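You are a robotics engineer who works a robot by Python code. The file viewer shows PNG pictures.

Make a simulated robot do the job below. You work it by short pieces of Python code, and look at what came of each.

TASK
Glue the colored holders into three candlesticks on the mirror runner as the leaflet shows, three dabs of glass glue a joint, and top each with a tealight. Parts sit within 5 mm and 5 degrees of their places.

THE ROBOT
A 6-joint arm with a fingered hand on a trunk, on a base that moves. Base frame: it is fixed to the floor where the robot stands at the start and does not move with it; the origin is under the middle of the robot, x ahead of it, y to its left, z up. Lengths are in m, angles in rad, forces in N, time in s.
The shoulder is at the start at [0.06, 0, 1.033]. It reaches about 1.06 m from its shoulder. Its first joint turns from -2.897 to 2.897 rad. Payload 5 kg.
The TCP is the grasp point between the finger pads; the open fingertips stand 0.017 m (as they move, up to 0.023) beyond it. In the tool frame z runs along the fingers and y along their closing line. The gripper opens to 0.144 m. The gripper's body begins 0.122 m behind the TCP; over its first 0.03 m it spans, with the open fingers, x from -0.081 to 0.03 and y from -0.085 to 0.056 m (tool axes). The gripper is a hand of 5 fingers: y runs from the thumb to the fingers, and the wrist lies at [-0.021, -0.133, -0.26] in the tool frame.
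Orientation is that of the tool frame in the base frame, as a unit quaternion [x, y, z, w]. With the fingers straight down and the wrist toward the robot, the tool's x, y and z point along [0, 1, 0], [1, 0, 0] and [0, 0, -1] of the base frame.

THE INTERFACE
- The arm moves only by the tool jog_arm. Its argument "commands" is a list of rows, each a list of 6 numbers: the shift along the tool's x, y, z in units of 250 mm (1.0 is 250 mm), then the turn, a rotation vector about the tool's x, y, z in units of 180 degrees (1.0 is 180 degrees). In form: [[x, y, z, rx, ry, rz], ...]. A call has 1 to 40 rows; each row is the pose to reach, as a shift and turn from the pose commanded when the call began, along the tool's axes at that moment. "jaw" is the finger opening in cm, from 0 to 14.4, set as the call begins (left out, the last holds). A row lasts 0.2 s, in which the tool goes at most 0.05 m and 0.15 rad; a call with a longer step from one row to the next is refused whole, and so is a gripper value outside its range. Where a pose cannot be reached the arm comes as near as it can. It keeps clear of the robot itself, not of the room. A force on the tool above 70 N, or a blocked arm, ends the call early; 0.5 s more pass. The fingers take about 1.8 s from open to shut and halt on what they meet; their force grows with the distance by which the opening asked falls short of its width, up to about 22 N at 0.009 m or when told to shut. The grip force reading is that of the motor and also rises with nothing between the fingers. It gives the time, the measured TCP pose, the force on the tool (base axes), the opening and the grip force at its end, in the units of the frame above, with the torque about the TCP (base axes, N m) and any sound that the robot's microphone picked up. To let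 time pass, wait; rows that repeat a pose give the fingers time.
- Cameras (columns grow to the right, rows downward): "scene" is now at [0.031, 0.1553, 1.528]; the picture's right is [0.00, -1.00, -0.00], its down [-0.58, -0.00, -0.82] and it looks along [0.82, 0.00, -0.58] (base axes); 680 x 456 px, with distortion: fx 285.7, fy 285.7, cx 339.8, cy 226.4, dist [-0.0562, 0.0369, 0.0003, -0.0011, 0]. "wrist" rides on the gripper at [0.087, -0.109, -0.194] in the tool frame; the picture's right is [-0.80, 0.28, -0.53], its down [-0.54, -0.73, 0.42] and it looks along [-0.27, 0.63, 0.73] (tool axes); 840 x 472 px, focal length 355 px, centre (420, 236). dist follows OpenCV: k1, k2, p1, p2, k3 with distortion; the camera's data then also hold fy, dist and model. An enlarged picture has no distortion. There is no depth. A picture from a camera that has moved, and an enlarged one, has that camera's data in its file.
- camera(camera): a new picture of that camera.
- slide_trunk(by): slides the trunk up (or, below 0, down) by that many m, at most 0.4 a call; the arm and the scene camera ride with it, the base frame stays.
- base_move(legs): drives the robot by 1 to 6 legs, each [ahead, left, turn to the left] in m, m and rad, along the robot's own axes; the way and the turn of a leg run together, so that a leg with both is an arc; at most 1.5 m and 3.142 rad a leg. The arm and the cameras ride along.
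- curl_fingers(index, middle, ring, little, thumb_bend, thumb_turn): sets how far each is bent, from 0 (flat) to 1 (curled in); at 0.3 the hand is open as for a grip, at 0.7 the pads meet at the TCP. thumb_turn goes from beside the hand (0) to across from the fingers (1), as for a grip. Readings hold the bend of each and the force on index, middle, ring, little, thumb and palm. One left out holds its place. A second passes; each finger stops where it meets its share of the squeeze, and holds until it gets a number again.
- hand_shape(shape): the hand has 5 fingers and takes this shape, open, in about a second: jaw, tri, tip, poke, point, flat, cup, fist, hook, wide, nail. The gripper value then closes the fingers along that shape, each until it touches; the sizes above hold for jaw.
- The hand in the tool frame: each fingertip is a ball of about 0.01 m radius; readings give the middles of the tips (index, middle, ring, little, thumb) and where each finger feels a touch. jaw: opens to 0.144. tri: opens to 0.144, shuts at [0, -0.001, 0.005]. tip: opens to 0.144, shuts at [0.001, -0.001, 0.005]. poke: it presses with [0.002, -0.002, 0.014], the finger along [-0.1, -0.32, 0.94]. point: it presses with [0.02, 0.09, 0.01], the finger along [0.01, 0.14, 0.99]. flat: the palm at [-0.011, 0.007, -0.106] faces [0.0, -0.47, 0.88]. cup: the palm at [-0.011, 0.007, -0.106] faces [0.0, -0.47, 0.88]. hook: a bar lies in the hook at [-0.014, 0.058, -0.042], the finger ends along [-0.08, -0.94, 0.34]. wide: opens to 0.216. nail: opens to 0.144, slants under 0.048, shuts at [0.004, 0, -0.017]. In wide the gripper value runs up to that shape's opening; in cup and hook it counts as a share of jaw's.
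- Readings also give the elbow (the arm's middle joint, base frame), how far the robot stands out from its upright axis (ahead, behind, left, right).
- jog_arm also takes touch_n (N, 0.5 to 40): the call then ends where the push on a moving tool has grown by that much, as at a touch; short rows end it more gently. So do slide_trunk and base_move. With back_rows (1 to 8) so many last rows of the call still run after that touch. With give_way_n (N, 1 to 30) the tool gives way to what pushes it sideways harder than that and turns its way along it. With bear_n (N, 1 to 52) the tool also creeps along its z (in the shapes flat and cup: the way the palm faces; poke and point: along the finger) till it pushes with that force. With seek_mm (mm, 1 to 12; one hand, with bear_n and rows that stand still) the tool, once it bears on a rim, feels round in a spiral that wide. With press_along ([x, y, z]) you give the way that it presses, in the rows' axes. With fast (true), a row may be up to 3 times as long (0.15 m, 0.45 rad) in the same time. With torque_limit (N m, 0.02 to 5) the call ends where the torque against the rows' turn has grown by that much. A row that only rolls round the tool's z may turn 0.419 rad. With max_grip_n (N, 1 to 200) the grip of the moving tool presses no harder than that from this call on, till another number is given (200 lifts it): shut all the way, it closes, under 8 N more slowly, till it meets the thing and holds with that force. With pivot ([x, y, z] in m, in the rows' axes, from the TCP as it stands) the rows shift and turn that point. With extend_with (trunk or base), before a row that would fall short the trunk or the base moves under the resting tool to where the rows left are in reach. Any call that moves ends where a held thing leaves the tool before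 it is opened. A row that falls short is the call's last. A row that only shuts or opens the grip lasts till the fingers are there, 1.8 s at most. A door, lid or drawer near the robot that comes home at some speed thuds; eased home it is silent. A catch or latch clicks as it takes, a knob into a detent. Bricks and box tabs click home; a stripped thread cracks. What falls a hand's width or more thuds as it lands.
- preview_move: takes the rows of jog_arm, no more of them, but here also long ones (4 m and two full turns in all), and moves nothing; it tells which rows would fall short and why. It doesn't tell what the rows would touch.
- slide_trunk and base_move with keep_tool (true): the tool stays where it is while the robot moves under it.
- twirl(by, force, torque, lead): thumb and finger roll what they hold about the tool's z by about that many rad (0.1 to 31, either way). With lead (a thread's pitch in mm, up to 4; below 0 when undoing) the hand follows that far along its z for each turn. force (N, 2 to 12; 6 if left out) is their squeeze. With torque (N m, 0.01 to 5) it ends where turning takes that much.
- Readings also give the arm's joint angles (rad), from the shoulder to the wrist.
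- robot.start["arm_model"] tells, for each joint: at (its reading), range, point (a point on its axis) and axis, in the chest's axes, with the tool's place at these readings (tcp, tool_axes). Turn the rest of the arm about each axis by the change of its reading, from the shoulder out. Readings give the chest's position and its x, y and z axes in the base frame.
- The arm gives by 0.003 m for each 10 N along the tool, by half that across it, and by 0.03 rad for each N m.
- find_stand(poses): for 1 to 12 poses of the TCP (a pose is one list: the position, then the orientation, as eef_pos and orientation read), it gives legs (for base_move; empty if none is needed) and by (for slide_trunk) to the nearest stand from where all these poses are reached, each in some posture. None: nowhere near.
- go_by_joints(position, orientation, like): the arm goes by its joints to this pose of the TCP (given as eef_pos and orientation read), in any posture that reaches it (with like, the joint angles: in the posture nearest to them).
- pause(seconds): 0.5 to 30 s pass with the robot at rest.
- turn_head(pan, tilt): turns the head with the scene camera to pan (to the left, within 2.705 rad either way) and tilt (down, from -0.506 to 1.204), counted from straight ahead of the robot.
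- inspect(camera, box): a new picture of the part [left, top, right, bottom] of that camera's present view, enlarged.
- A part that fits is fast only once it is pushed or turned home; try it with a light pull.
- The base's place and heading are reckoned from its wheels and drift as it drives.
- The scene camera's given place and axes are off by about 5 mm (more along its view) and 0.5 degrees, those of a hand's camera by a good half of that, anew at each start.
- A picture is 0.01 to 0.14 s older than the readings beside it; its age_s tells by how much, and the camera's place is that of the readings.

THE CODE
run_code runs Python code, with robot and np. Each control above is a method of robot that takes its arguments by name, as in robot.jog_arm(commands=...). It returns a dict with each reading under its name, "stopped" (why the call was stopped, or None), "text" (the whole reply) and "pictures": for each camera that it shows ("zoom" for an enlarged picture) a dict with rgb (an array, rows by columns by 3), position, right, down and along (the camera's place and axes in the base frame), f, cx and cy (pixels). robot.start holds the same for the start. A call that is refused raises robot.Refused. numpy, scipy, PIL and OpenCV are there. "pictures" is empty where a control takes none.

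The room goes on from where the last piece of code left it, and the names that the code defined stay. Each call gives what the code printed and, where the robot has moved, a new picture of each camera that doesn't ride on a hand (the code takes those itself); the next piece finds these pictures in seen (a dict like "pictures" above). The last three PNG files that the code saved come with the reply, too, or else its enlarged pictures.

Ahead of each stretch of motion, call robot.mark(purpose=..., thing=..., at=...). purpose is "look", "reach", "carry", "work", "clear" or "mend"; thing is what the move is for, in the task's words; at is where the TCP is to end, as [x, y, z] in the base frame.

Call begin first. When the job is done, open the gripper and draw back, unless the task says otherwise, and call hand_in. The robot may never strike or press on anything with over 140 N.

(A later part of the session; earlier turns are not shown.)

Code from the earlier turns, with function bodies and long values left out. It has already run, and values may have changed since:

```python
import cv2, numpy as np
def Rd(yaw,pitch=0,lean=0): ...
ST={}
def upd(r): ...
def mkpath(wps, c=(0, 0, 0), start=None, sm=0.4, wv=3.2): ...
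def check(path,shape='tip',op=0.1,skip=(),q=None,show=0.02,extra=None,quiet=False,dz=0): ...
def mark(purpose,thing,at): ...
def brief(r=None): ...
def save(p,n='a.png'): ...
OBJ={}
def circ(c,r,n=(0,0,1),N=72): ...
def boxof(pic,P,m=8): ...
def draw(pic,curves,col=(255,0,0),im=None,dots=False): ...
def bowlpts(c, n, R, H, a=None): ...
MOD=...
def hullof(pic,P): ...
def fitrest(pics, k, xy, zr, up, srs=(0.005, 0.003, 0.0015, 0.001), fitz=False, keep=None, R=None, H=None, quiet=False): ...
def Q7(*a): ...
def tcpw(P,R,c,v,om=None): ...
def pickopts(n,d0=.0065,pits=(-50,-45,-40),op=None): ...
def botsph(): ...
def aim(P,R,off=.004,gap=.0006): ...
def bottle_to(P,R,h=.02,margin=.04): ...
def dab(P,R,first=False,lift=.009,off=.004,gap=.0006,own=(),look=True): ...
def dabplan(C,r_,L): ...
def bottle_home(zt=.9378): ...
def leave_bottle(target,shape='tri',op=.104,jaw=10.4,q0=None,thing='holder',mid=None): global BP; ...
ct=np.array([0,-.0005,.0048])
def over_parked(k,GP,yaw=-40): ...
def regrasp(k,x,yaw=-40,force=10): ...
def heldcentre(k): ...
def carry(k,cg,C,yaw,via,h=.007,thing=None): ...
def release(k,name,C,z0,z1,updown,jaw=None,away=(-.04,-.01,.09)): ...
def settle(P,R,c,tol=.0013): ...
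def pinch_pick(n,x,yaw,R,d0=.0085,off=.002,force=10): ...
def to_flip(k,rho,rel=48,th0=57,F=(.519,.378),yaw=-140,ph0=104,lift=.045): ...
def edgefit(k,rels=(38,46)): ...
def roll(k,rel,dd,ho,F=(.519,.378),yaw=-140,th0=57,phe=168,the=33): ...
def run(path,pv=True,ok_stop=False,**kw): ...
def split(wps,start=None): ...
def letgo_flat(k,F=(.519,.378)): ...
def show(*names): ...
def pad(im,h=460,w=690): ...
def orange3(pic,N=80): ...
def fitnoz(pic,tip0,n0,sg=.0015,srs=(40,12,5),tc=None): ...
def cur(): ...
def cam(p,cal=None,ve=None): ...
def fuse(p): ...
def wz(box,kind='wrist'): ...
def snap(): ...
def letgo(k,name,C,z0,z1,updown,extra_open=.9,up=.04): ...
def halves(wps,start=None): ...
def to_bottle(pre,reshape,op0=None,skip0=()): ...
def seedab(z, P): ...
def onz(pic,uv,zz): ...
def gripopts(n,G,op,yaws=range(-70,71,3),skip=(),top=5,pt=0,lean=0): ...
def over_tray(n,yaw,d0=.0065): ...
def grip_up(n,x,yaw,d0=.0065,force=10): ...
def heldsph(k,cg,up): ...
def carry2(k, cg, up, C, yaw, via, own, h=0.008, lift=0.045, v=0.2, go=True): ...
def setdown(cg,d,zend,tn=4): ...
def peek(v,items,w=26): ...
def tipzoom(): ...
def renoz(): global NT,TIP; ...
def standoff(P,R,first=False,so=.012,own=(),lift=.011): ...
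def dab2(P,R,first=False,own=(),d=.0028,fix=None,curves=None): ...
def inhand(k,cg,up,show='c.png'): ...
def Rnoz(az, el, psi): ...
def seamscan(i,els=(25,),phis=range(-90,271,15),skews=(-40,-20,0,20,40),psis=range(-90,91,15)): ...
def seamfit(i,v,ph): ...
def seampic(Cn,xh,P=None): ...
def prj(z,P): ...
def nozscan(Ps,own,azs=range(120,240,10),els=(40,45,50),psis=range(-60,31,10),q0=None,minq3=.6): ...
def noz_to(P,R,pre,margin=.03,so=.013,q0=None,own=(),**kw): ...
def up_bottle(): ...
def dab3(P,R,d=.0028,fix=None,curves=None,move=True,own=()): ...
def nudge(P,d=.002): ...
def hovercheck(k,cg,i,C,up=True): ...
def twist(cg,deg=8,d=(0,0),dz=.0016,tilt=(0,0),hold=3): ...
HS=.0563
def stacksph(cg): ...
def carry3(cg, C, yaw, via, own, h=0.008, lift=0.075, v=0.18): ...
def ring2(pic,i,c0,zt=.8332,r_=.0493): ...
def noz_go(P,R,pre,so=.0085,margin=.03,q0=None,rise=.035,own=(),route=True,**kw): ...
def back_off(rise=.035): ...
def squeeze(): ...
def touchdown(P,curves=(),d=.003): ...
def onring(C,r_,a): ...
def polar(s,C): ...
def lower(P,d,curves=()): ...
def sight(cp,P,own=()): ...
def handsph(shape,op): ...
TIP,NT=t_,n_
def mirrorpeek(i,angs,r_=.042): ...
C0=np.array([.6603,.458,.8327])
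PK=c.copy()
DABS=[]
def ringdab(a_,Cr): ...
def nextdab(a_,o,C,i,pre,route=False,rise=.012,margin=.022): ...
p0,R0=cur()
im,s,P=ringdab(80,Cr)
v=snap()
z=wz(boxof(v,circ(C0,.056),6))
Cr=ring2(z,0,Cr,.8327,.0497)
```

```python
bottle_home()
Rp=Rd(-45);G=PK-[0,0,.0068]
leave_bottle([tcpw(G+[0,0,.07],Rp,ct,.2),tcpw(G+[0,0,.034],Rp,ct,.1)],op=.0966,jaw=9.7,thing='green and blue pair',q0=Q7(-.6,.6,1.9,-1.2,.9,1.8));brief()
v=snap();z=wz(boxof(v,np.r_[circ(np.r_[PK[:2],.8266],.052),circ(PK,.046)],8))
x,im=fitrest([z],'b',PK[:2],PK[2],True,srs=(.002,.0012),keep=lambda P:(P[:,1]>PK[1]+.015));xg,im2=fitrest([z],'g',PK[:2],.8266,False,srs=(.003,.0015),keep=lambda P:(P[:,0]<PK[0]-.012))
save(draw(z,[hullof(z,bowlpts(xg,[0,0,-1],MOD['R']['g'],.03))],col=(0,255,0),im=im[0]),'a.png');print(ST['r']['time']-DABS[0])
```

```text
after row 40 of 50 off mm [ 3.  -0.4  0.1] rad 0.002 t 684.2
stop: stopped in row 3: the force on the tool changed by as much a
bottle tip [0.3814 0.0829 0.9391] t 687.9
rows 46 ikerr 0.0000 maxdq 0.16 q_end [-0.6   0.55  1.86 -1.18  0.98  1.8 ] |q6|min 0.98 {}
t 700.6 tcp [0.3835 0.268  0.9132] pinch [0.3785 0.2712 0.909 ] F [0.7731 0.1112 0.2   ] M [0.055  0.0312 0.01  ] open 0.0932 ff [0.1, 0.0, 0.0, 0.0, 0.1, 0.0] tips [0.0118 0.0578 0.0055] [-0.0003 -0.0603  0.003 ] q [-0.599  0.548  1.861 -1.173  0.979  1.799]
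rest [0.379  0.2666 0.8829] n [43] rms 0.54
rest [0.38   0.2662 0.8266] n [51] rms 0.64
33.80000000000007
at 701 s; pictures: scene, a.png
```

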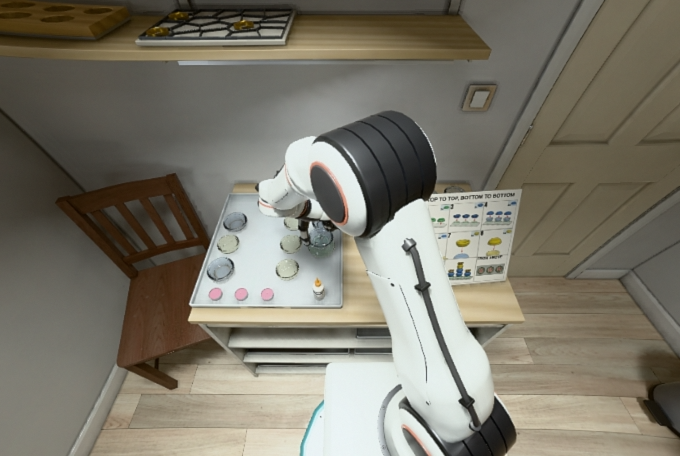

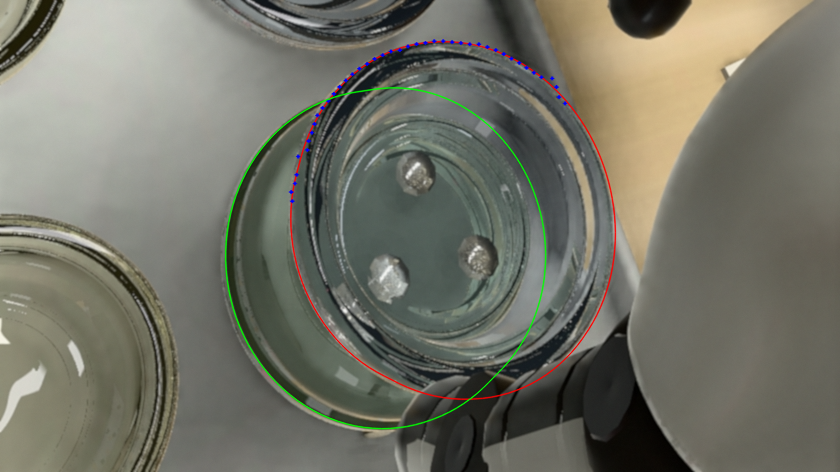

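```python
G=np.array([.3797,.2664,PK[2]-.0068]);mark('reach','green and blue pair',G);run(mkpath([(G+[0,0,.008],Rp,.07),(G,Rp,.03)],ct,sm=.2),pv=False)
upd(robot.jog_arm(commands=[[0]*6]*3,jaw=0,max_grip_n=14));brief();v=snap();p,R=cur();cg=R.T@(np.r_[G[:2],PK[2]]-p)
z=wz(boxof(v,np.r_[circ(np.r_[PK[:2],.8266],.052),circ(PK,.046)],8));xg,im2=fitrest([z],'g',G[:2]-[.001,0],.8266,False,srs=(.003,.0015),keep=lambda P:(P[:,0]<PK[0]-.012));cgg=R.T@(xg-p);print(cg,cgg);save(im2[0],'c.png')
del OBJ['pb'],OBJ['pg'];C=np.array([.6606,.4568,.8327+HS])
carry3(cg,C,-36,[(.46,.38,.94),(.56,.435,.935),(.655,.456,.925)],('trayrim',),h=.006,lift=.045,v=.2);brief()
v=snap();p,R=cur();z=wz(boxof(v,np.r_[circ(C-[0,0,HS],.056),circ(C,.046)],8));Cn=ring2(z,0,np.array([.6598,.4562,.833]),.833,.0492);gg=p+R@cgg
print('green by model',gg,'green-ring',((gg-Cn)*1000).round(1),ST['r']['time']-DABS[0])
save(draw(z,[circ(Cn,.0492)],col=(255,255,0),im=draw(z,[hullof(z,bowlpts(gg,[0,0,-1],MOD['R']['g'],.03))])),'a.png');save(z,'b.png')
```

```text
t 703.8 tcp [0.3789 0.2654 0.8805] pinch [0.375  0.2706 0.8759] F [ 0.3568 -0.0522 -0.6   ] M [-0.0676  0.0744 -0.04  ] open 0.0781 ff [7.1, 6.2, 0.1, 0.0, 13.4, 0.0] tips [0.0127 0.0508 0.0057] [ 0.0001 -0.0488  0.0035] q [-0.609  0.611  1.859 -1.208  0.942  1.878]
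  > mean force: [0.25, 0.08, 0.13]
  > touch: [[0.0118, 0.0439, 0.0051], [-0.0088, 0.0428, 0.0054], -, -, [0.0006, -0.0413, 0.0036]]
rest [0.3791 0.2652 0.8266] n [45] rms 0.77
[ 0.0001  0.0013 -0.0016] [-0.      0.0001  0.0548]
rows 17 ikerr 0.0000 maxdq 0.07 q_end [ 0.    0.77  1.53 -1.05  0.54  1.25] |q6|min 0.54 {'b5': (0.009, 'held', 2), 'y4': (0.0205, 'held', 0), 's1b': (0.0232, 'held', 16), 's1': (0.0184, 'held', 16)}
  after row 17 of 17 off mm [ 2.3 -2.9  3.5] rad 0.007 t 707.8
t 707.8 tcp [0.6623 0.4528 0.8969] pinch [0.6577 0.4574 0.8923] F [-0.2898  0.1265 -3.    ] M [-0.029   0.0126  0.01  ] open 0.0781 ff [7.0, 6.0, 0.1, 0.0, 13.2, 0.0] tips [0.0127 0.0508 0.0057] [ 0.0001 -0.0488  0.0035] q [ 0.     0.756  1.548 -1.07   0.534  1.271]
  > touch: [[0.0115, 0.0435, 0.0056], [-0.0081, 0.0419, 0.0058], -, -, [0.0004, -0.04, 0.0037]]
ring 0 [0.6609 0.4556 0.8333] n 42
green by model [0.6626 0.4535 0.8423] green-ring [ 1.7 -2.1  9. ] 41.0
at 708 s; pictures: scene, c.png, a.png, b.png
```

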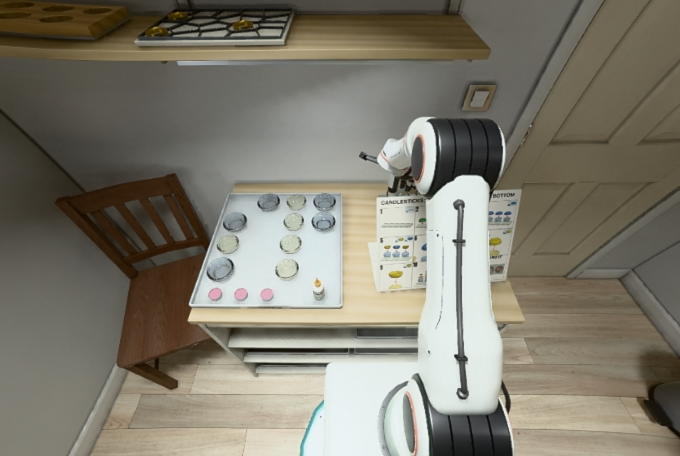

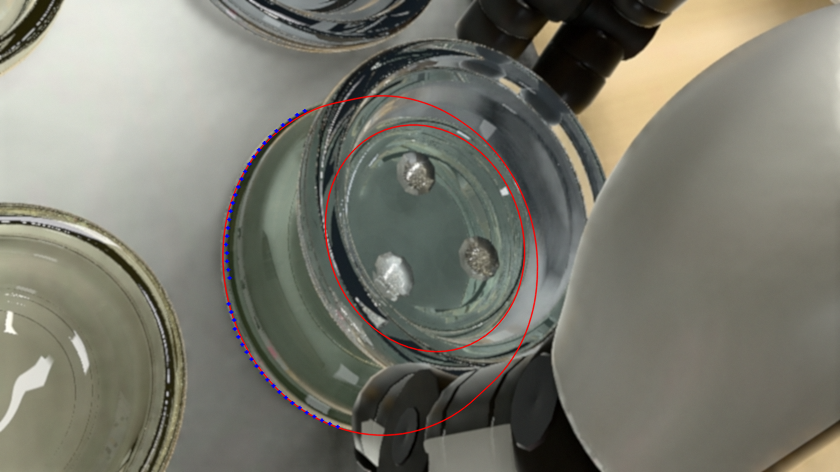

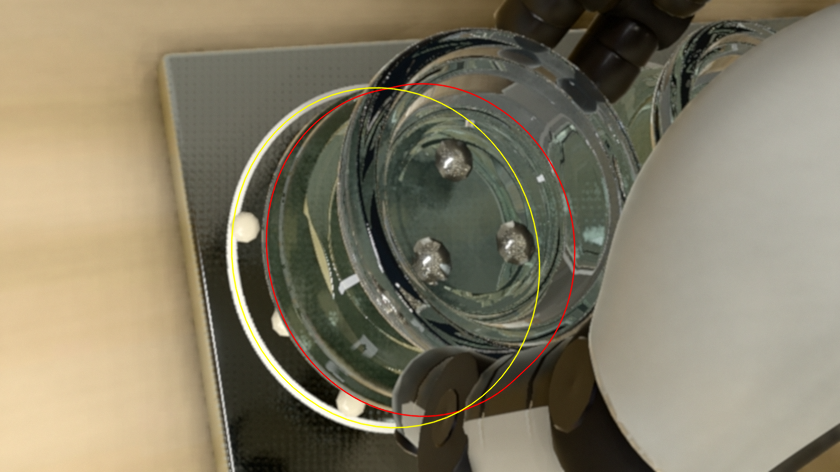

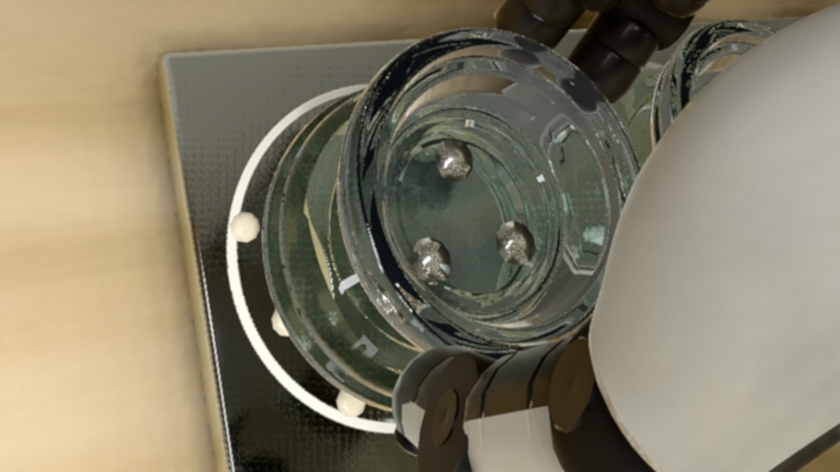

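```python
import inspect as _i
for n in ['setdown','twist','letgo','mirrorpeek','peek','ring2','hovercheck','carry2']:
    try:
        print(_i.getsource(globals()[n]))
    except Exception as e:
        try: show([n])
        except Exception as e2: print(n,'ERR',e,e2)
print(C,cg,cgg)
```

```text
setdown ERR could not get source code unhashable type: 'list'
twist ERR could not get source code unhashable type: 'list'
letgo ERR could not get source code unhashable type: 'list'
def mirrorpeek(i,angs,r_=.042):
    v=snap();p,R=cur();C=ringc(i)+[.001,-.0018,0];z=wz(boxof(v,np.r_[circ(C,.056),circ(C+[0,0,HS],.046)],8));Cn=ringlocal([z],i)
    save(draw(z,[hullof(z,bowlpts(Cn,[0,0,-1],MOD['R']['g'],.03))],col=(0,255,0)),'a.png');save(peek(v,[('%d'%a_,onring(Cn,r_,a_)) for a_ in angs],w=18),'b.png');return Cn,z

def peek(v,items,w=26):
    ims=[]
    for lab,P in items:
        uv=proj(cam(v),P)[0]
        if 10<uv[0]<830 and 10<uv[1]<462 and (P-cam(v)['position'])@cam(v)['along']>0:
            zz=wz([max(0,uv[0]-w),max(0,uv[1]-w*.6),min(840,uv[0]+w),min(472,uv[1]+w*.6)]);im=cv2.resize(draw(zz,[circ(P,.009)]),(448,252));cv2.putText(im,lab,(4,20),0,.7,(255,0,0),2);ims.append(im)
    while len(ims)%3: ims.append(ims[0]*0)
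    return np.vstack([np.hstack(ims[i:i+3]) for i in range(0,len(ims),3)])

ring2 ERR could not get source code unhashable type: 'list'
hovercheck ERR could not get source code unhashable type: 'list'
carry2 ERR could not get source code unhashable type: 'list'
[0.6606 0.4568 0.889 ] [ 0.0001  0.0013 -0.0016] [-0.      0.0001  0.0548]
at 708 s; pictures: none, as the robot has not moved
```

```python
import glob,re,os
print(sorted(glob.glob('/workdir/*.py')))
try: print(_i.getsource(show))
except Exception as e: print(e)
try: show('setdown twist letgo ring2 hovercheck carry2')
except Exception as e: print('E',e)
```

```text
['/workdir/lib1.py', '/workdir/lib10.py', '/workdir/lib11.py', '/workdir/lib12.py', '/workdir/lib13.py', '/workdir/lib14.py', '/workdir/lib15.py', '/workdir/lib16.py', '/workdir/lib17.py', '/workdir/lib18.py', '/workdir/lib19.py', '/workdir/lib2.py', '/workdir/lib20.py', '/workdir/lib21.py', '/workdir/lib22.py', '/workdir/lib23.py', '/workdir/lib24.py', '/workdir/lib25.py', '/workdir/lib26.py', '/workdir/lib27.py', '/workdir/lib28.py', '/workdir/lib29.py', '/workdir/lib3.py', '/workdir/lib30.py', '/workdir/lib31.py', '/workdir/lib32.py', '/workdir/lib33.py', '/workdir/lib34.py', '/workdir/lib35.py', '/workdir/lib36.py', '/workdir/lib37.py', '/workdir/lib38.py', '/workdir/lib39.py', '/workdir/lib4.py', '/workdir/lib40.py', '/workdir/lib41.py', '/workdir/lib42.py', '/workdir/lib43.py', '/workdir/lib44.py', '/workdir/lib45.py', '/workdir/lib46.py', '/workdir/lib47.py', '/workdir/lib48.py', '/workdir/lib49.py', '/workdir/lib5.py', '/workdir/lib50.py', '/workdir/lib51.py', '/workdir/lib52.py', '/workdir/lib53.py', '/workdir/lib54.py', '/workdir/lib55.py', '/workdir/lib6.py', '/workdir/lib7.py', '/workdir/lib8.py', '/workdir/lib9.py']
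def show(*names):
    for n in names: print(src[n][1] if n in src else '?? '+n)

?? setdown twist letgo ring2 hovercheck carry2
at 708 s; pictures: none, as the robot has not moved
```

```python
import ast
def reindex():
    global SRC
    SRC={}
    fs=sorted(glob.glob('/workdir/lib*.py'),key=lambda f:int(re.findall(r'lib(\d+)',f)[0]))
    for f in fs:
        t=open(f).read()
        try: tr=ast.parse(t)
        except Exception as e: print(f,e);continue
        for n in tr.body:
            if isinstance(n,ast.FunctionDef): SRC[n.name]=(f,ast.get_source_segment(t,n))
reindex()
def S(*names):
    for n in names:
        if n in SRC: print('#',SRC[n][0]);print(SRC[n][1])
        else: print('??',n)
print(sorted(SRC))
S('setdown','twist','letgo','ring2','hovercheck','carry2','cur','run','runw','mkpath','tcpw')
```

```text
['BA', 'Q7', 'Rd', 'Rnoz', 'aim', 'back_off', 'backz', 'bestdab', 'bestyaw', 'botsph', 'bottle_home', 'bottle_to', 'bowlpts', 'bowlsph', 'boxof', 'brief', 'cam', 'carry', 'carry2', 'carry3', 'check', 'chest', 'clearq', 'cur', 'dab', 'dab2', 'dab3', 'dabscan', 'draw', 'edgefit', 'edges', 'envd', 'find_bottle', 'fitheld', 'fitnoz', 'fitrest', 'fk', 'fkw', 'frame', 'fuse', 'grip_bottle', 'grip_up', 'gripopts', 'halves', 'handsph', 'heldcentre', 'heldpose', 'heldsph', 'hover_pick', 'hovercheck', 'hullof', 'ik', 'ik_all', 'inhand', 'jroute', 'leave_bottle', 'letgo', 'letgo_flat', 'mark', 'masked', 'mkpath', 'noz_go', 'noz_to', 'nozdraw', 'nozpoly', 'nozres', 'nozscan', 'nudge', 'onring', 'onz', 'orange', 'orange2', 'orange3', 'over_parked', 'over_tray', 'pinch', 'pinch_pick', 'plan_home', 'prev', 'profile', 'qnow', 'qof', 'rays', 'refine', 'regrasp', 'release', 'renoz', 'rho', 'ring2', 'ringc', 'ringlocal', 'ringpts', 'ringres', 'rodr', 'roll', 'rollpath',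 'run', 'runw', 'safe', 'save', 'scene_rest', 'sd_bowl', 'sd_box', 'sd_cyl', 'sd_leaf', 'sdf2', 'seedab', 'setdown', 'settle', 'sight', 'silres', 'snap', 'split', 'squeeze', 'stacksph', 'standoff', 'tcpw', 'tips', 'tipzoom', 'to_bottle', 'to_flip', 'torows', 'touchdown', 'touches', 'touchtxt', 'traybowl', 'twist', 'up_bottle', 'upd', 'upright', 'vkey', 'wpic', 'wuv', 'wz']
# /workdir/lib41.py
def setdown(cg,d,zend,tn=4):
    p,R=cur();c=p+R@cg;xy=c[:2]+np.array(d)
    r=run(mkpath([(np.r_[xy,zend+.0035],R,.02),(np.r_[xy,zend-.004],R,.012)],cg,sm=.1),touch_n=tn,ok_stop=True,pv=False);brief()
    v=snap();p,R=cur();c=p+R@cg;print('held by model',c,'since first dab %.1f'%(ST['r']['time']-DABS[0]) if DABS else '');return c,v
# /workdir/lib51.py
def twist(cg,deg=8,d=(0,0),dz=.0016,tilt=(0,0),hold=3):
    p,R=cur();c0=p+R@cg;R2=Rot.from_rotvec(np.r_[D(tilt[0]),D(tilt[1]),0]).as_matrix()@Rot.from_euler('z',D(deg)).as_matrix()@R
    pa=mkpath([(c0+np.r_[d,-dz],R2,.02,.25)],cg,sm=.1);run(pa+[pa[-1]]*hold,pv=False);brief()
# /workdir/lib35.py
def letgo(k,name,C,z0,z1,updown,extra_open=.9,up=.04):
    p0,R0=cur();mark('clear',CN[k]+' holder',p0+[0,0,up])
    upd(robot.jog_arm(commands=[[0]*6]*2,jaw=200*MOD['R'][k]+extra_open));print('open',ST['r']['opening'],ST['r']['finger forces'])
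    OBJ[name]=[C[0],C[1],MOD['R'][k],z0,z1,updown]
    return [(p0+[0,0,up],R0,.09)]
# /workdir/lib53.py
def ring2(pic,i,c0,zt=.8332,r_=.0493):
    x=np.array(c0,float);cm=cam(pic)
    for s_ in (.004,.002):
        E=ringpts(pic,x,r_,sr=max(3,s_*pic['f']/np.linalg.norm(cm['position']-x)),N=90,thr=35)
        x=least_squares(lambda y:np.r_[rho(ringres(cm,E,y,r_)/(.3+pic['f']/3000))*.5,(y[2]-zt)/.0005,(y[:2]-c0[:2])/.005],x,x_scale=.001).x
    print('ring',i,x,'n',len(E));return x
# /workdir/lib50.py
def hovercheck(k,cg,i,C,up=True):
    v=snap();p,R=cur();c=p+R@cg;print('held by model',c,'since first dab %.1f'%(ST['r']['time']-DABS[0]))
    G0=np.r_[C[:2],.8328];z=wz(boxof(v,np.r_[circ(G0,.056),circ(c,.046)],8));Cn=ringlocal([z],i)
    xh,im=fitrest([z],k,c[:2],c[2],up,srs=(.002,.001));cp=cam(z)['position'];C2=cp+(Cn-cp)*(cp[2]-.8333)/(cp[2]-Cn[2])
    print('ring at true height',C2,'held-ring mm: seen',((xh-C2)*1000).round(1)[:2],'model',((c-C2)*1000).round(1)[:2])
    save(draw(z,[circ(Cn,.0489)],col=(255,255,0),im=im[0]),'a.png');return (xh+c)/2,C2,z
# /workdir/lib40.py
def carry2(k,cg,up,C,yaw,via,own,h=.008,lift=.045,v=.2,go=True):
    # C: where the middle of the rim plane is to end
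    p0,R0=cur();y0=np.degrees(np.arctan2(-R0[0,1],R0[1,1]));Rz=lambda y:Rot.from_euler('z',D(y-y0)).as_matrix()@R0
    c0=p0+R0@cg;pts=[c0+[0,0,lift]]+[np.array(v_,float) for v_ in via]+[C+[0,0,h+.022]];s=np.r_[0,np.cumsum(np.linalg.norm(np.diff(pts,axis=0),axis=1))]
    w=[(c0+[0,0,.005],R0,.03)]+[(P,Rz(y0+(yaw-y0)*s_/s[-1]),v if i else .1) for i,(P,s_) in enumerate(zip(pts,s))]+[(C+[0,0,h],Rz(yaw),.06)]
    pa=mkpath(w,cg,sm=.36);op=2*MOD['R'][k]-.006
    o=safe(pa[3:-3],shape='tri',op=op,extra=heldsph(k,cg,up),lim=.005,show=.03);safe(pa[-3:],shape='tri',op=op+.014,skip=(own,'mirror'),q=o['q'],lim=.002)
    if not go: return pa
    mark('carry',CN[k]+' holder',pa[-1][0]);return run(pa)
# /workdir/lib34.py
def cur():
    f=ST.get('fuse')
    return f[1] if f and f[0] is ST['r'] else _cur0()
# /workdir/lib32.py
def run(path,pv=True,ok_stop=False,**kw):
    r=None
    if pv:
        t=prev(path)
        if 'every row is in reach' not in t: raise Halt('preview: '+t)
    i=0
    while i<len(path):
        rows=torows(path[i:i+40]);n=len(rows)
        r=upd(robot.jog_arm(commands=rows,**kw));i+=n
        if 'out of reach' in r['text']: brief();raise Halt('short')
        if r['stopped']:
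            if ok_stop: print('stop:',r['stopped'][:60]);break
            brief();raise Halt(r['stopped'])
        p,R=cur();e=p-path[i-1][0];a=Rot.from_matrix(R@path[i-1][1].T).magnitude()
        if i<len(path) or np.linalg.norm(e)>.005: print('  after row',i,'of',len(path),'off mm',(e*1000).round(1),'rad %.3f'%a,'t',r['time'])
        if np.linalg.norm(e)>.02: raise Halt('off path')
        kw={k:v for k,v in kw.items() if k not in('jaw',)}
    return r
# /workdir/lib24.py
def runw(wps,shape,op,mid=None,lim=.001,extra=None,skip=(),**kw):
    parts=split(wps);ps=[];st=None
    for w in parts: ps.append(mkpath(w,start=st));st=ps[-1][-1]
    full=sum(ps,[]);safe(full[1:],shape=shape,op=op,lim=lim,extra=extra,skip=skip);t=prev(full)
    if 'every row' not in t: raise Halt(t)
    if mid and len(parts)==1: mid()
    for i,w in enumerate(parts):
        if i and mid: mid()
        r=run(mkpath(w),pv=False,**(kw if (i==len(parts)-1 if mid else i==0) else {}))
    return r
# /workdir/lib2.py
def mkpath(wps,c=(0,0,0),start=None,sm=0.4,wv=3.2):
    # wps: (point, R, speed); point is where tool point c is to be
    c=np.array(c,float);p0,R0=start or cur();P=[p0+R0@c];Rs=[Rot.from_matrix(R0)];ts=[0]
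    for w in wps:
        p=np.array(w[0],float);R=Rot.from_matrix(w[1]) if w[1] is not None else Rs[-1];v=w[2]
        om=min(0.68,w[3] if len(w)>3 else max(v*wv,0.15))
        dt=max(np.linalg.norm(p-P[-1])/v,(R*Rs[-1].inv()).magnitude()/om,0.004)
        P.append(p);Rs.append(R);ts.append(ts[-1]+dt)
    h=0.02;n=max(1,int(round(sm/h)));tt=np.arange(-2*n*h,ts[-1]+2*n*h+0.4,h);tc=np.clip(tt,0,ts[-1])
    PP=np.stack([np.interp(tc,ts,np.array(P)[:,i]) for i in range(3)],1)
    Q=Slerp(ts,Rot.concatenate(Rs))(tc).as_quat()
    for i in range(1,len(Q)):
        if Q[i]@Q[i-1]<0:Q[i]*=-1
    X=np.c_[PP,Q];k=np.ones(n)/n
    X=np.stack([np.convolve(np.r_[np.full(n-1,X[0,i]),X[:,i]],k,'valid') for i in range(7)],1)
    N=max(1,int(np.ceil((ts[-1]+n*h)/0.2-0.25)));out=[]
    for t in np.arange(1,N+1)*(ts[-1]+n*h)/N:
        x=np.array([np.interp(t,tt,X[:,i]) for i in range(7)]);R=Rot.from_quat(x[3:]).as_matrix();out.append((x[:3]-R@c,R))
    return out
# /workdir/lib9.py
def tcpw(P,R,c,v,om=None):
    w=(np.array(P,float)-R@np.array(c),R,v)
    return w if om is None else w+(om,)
at 708 s; pictures: none, as the robot has not moved
```

```python
c,v=setdown(cg,[-.0005,.002],C[2]-.0003,tn=5)
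print(ST['r']['force'] if 'force' in ST['r'] else '')
v=snap();p,R=cur();G=p+R@cgg;print('green by model',G)
z=wz(boxof(v,np.r_[circ(np.array([.6605,.4558,.833]),.056),circ(p+R@cg,.046)],8))
Cr=ring2(z,0,np.array([.6605,.4558,.833]),.833,.0492)
save(draw(z,[circ(Cr,.0492),circ(np.r_[G[:2],.833],.046)],col=(255,255,0)),'a.png')
save(peek(v,[('%d'%a_,onring(Cr,.042,a_)) for a_ in (200,260,80)],w=18),'b.png')
```

```text
stop: stopped in row 5: the force on the tool changed by as much a
t 709.3 tcp [0.6609 0.4566 0.888 ] pinch [0.6563 0.4612 0.8834] F [-0.2525  0.7657 -2.3   ] M [-0.0223  0.0201 -0.04  ] open 0.078 ff [7.1, 6.4, 0.0, 0.0, 13.1, 0.0] tips [0.0127 0.0508 0.0057] [ 0.0001 -0.0488  0.0035] q [-0.002  0.778  1.532 -1.079  0.532  1.285]
  > touch: [[0.012, 0.0442, 0.0056], [-0.0084, 0.0425, 0.0051], -, -, [0.0006, -0.0412, 0.0042]]
  > stopped in row 5: the force on the tool changed by as much as was asked; the commanded pose now lies on the row's line, as far along as the tool got
held by model [0.6614 0.4579 0.8899] since first dab 42.5

green by model [0.6609 0.4568 0.8336]
ring 0 [0.6602 0.4557 0.8332] n 39
at 709 s; pictures: scene, a.png, b.png
```

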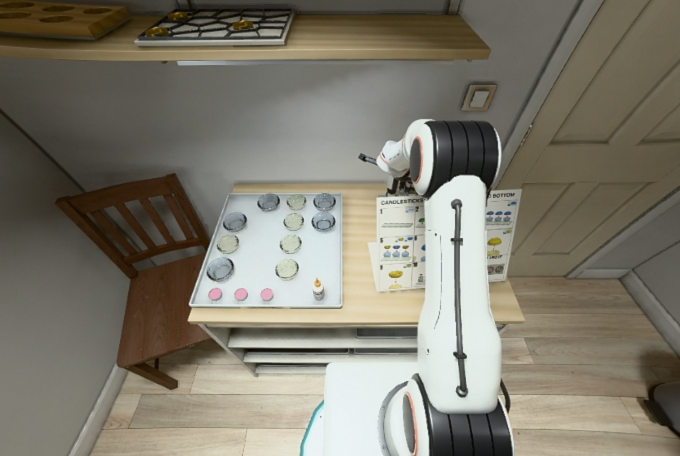

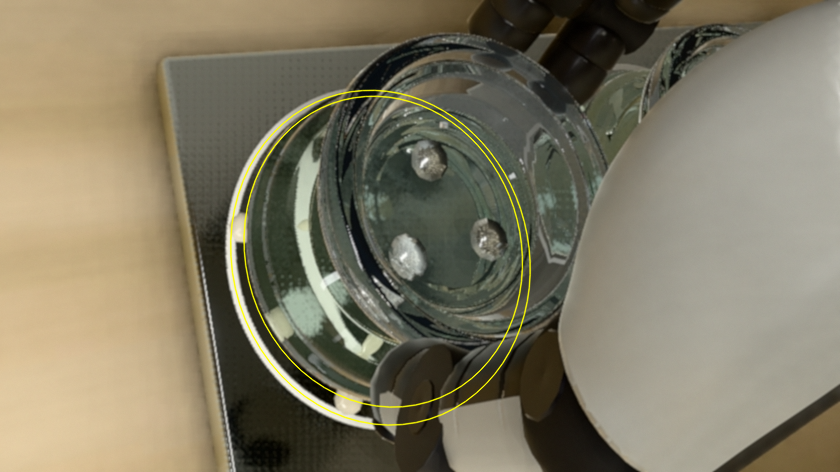

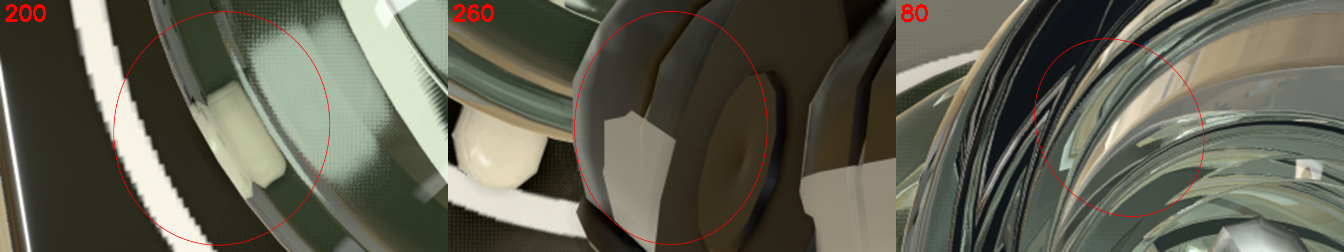

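```python
mark('work','green holder',cur()[0])
twist(cgg,-9,(-.0007,.0002),dz=.0028,tilt=(.3,0),hold=4)
v=snap();p,R=cur();G=p+R@cgg;print('green by model',G,'since',ST['r']['time']-DABS[0])
z=wz(boxof(v,np.r_[circ(np.array([.6605,.4558,.833]),.056),circ(p+R@cg,.046)],8))
Cr=ring2(z,0,np.array([.6605,.4558,.833]),.833,.0492)
save(draw(z,[circ(Cr,.0492),circ(np.r_[G[:2],.833],.046)],col=(255,255,0)),'a.png')
save(peek(v,[('%d'%a_,onring(Cr,.042,a_)) for a_ in (200,260,80)],w=18),'b.png')
```

```text
t 711.2 tcp [0.6597 0.4551 0.8872] pinch [0.6565 0.4598 0.8824] F [ 0.966 -0.87   3.8  ] M [-0.0149  0.0134  0.33  ] open 0.0778 ff [6.5, 6.1, 0.1, 0.1, 13.6, 0.0] tips [0.0127 0.051  0.0054] [-0.0014 -0.0488  0.0042] q [-0.028  0.801  1.492 -1.108  0.658  1.382]
  > mean force: [-0.23, -0.86, 3.59]
  > touch: [[0.0118, 0.0429, 0.0057], [-0.0087, 0.0434, 0.0068], -, -, [-0.0008, -0.0413, 0.0036]]
green by model [0.6595 0.4562 0.833 ] since 44.40000000000009
ring 0 [0.6598 0.4552 0.8331] n 38
at 711 s; pictures: scene, a.png, b.png
```

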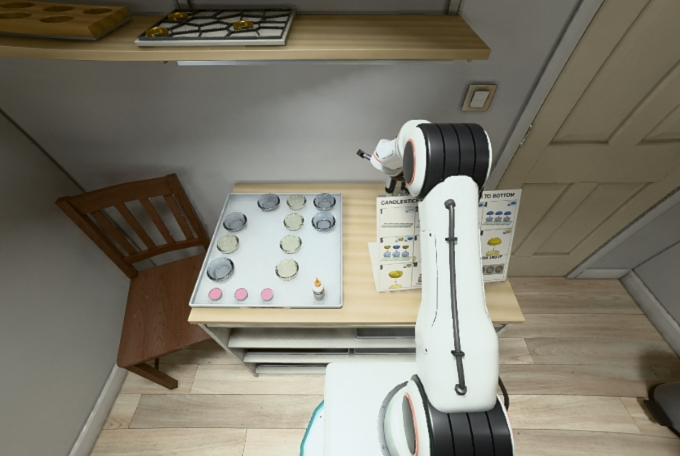

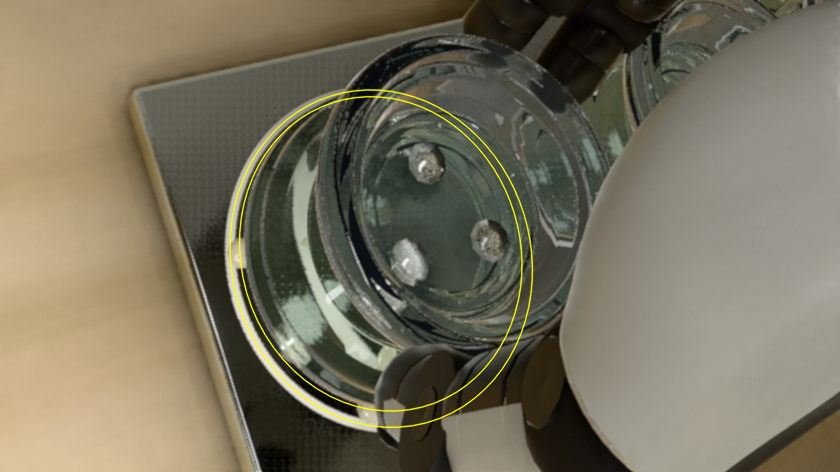

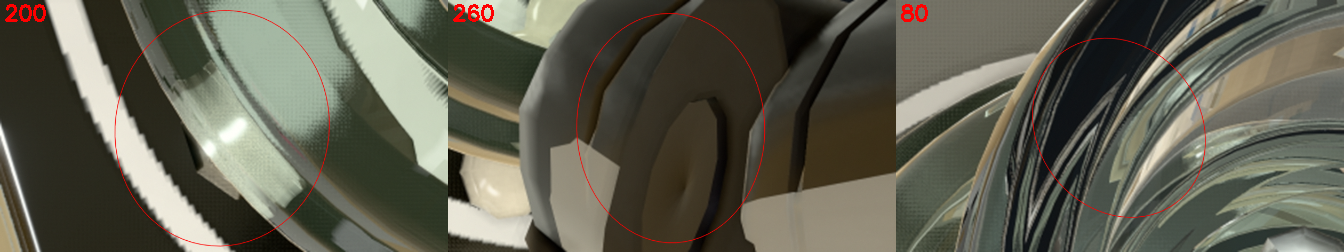

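```python
pre=letgo('b','s0b',[.6595,.456],.862,.890,1); OBJ['s0']=[.6595,.456,.046,.833,.863,-1]
run(mkpath(pre),pv=False);brief()
v=snap();print('since',ST['r']['time']-DABS[0])
z=wz(boxof(v,np.r_[circ(np.array([.6605,.4558,.833]),.056),circ(np.array([.6605,.4558,.889]),.046)],8))
Cr=ring2(z,0,np.array([.6605,.4558,.833]),.833,.0492)
save(draw(z,[circ(Cr,.0492)],col=(255,255,0)),'a.png')
save(peek(v,[('%d'%a_,onring(Cr,.042,a_)) for a_ in (200,260,80)],w=18),'b.png')
```

```text
open 0.0981 [0.0, 0.1, 0.0, 0.0, 0.0, 0.0]
t 715.1 tcp [0.6599 0.4578 0.9243] pinch [0.6542 0.4616 0.9183] F [ 0.3268 -0.8326  0.1   ] M [-0.0141 -0.0007  0.    ] open 0.0981 ff [0.0, 0.0, 0.0, 0.0, 0.0, 0.1] tips [0.0136 0.0578 0.0064] [-0.0003 -0.0605  0.0058] q [-0.03   0.742  1.491 -1.054  0.71   1.297]
since 48.30000000000007
ring 0 [0.6587 0.4558 0.8332] n 41
at 715 s; pictures: scene, a.png, b.png
```

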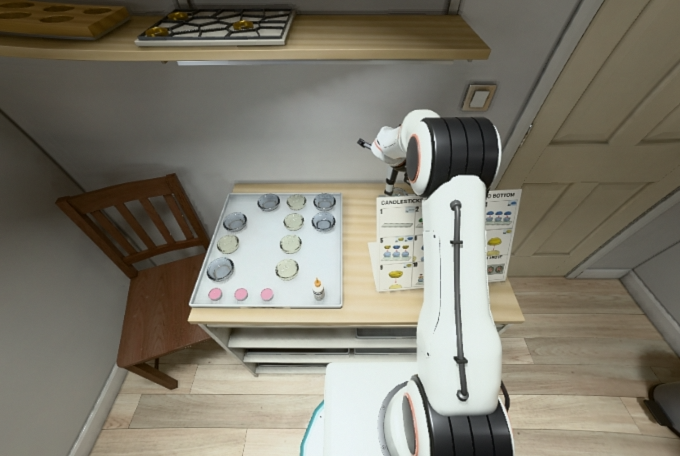

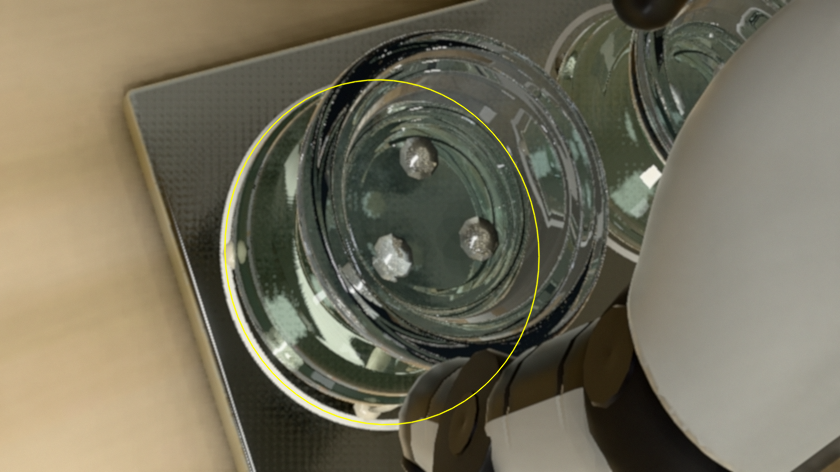

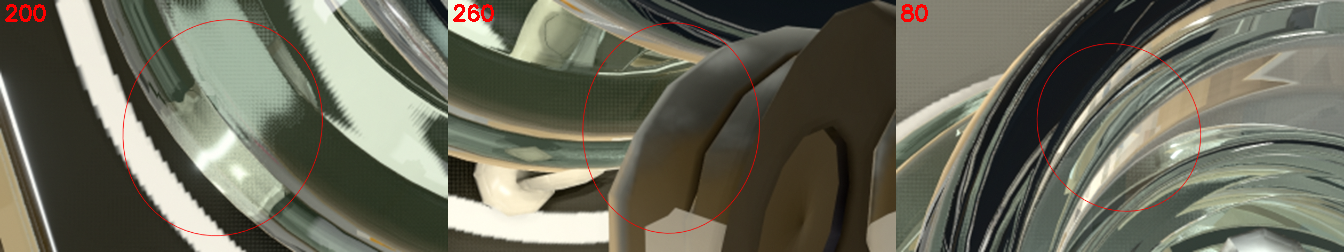

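```python
S('sight','hover_pick','refine','pinch_pick','to_flip','edgefit','roll','rollpath','letgo_flat','to_bottle','scene_rest','Rd','check','safe','handsph','gripopts','jroute')
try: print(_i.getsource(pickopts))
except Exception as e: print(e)
```

```text
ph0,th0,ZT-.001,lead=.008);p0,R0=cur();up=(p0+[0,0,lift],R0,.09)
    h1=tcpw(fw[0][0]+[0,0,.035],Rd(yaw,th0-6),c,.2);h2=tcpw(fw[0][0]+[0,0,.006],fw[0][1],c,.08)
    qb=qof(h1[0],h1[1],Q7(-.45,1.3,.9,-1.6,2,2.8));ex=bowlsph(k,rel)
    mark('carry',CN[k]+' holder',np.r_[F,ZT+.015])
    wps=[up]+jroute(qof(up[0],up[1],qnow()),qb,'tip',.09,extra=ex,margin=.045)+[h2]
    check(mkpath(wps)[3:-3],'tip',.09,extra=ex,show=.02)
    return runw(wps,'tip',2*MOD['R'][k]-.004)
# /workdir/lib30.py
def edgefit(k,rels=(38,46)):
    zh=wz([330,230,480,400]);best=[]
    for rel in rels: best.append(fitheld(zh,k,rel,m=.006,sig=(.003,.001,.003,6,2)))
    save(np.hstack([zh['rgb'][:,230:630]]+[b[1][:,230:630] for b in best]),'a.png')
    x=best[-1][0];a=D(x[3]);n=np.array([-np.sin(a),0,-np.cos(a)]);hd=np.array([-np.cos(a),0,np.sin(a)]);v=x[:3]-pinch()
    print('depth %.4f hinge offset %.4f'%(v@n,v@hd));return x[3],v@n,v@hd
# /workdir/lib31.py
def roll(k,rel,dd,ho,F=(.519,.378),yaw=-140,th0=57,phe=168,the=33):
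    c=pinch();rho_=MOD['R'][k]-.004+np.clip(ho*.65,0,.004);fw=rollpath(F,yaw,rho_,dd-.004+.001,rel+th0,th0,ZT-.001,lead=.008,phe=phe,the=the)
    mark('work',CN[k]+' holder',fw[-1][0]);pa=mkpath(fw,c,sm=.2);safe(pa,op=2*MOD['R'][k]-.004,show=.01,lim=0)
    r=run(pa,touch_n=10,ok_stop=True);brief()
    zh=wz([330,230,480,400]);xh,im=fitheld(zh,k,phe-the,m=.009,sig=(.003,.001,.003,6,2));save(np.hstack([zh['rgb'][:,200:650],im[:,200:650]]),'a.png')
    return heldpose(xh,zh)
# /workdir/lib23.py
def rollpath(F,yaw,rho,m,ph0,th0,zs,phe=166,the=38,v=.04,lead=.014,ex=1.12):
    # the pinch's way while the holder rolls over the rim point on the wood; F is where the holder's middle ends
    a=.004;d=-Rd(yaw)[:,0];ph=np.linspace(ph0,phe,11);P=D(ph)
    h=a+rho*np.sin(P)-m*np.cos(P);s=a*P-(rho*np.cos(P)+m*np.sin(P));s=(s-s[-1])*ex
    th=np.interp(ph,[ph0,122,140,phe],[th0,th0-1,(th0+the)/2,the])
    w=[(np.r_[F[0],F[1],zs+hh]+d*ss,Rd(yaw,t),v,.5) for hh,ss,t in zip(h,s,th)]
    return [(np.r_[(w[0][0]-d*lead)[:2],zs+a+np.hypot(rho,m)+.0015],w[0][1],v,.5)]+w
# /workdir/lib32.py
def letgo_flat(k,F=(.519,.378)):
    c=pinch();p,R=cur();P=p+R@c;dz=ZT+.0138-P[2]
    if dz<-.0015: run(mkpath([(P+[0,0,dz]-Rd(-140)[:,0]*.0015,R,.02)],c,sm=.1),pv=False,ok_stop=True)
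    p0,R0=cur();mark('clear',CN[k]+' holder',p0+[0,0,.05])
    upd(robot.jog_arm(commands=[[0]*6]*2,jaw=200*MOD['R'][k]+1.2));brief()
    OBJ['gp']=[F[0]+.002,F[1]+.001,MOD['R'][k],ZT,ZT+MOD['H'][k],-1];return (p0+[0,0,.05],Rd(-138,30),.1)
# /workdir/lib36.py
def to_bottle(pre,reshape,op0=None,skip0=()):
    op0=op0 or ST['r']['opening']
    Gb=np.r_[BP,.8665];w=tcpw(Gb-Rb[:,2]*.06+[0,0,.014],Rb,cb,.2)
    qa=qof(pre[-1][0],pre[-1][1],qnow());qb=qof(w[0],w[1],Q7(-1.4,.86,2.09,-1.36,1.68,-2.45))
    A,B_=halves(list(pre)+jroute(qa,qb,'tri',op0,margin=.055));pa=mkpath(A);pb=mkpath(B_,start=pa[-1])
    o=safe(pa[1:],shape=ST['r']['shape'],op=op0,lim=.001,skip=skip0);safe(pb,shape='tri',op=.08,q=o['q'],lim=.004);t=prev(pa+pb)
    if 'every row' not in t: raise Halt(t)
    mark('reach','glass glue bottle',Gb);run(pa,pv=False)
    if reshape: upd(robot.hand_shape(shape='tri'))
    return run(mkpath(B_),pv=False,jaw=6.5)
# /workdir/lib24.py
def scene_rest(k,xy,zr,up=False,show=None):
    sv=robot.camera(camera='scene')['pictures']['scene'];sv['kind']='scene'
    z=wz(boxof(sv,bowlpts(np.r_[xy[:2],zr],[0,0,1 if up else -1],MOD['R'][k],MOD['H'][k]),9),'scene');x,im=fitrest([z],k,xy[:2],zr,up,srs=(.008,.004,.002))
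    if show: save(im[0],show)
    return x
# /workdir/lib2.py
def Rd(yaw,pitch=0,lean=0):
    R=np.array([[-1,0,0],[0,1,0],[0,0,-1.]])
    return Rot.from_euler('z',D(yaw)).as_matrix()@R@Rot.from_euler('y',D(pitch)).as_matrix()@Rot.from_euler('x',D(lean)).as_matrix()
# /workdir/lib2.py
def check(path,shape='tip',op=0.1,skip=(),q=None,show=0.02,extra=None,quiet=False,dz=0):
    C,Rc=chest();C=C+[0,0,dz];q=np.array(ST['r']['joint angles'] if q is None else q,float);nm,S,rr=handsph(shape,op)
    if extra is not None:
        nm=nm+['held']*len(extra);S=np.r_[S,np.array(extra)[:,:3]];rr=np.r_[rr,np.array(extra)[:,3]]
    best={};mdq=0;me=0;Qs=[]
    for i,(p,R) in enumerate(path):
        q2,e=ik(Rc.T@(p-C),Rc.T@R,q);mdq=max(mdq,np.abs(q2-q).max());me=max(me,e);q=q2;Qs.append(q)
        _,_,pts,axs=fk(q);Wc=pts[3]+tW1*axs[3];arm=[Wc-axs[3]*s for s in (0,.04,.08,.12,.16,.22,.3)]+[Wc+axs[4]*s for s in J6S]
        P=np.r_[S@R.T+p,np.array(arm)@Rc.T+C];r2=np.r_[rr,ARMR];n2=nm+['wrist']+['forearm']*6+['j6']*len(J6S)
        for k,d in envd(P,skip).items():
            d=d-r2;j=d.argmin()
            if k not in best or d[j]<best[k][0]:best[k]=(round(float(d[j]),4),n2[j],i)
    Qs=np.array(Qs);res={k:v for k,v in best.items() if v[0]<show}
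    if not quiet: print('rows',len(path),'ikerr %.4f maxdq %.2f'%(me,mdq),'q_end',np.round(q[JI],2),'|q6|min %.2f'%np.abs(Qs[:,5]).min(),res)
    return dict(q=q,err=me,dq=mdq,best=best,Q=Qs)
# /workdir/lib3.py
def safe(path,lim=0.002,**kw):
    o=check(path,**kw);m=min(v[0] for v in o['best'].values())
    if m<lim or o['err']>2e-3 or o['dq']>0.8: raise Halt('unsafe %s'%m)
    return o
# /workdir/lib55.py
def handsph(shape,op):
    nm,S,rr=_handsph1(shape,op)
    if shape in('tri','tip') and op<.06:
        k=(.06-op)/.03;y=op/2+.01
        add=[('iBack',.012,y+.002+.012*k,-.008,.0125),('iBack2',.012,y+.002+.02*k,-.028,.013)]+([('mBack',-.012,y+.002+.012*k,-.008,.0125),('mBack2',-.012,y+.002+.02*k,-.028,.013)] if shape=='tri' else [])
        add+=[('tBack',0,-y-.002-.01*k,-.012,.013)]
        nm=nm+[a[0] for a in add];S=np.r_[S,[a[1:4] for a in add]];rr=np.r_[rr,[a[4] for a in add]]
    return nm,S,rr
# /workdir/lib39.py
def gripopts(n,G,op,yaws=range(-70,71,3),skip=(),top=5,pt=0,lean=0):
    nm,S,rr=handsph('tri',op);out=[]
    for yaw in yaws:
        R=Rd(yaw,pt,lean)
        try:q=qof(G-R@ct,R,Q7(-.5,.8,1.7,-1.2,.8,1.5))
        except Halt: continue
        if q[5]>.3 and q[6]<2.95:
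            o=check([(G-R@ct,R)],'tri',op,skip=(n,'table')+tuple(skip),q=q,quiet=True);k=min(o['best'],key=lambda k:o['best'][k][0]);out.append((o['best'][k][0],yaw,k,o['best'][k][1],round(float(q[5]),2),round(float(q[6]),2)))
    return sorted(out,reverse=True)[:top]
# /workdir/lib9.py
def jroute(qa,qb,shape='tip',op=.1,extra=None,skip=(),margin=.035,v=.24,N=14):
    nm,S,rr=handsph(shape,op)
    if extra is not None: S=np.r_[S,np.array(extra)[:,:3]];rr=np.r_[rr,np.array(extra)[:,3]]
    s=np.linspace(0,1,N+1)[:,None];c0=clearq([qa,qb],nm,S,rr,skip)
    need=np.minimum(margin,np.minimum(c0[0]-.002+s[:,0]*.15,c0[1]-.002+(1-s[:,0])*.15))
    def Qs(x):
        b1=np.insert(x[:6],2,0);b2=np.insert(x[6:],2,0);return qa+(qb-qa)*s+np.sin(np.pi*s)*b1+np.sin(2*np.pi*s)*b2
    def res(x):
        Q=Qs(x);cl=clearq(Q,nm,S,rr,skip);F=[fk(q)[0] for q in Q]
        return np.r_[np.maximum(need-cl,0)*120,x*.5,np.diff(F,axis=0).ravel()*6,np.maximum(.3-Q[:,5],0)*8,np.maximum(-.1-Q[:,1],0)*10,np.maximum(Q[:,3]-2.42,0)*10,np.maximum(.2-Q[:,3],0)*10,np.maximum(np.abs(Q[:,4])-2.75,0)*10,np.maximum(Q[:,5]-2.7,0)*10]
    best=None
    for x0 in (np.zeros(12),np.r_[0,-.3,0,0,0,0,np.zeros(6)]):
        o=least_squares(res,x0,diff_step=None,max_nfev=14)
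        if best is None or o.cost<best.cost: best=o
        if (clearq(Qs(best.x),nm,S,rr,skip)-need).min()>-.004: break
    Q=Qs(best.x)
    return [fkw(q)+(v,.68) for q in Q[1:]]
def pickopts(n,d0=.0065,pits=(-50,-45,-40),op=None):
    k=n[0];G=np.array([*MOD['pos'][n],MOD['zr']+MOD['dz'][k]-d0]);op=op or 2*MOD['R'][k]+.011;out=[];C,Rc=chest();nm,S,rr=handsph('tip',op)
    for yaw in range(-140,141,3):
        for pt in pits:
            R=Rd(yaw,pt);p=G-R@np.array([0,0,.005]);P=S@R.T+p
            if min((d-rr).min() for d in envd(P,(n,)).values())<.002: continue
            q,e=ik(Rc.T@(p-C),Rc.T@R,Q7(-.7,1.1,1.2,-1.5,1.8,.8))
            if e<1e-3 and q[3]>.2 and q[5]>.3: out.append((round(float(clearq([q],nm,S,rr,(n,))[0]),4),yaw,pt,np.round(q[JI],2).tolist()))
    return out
at 715 s; pictures: none, as the robot has not moved
```

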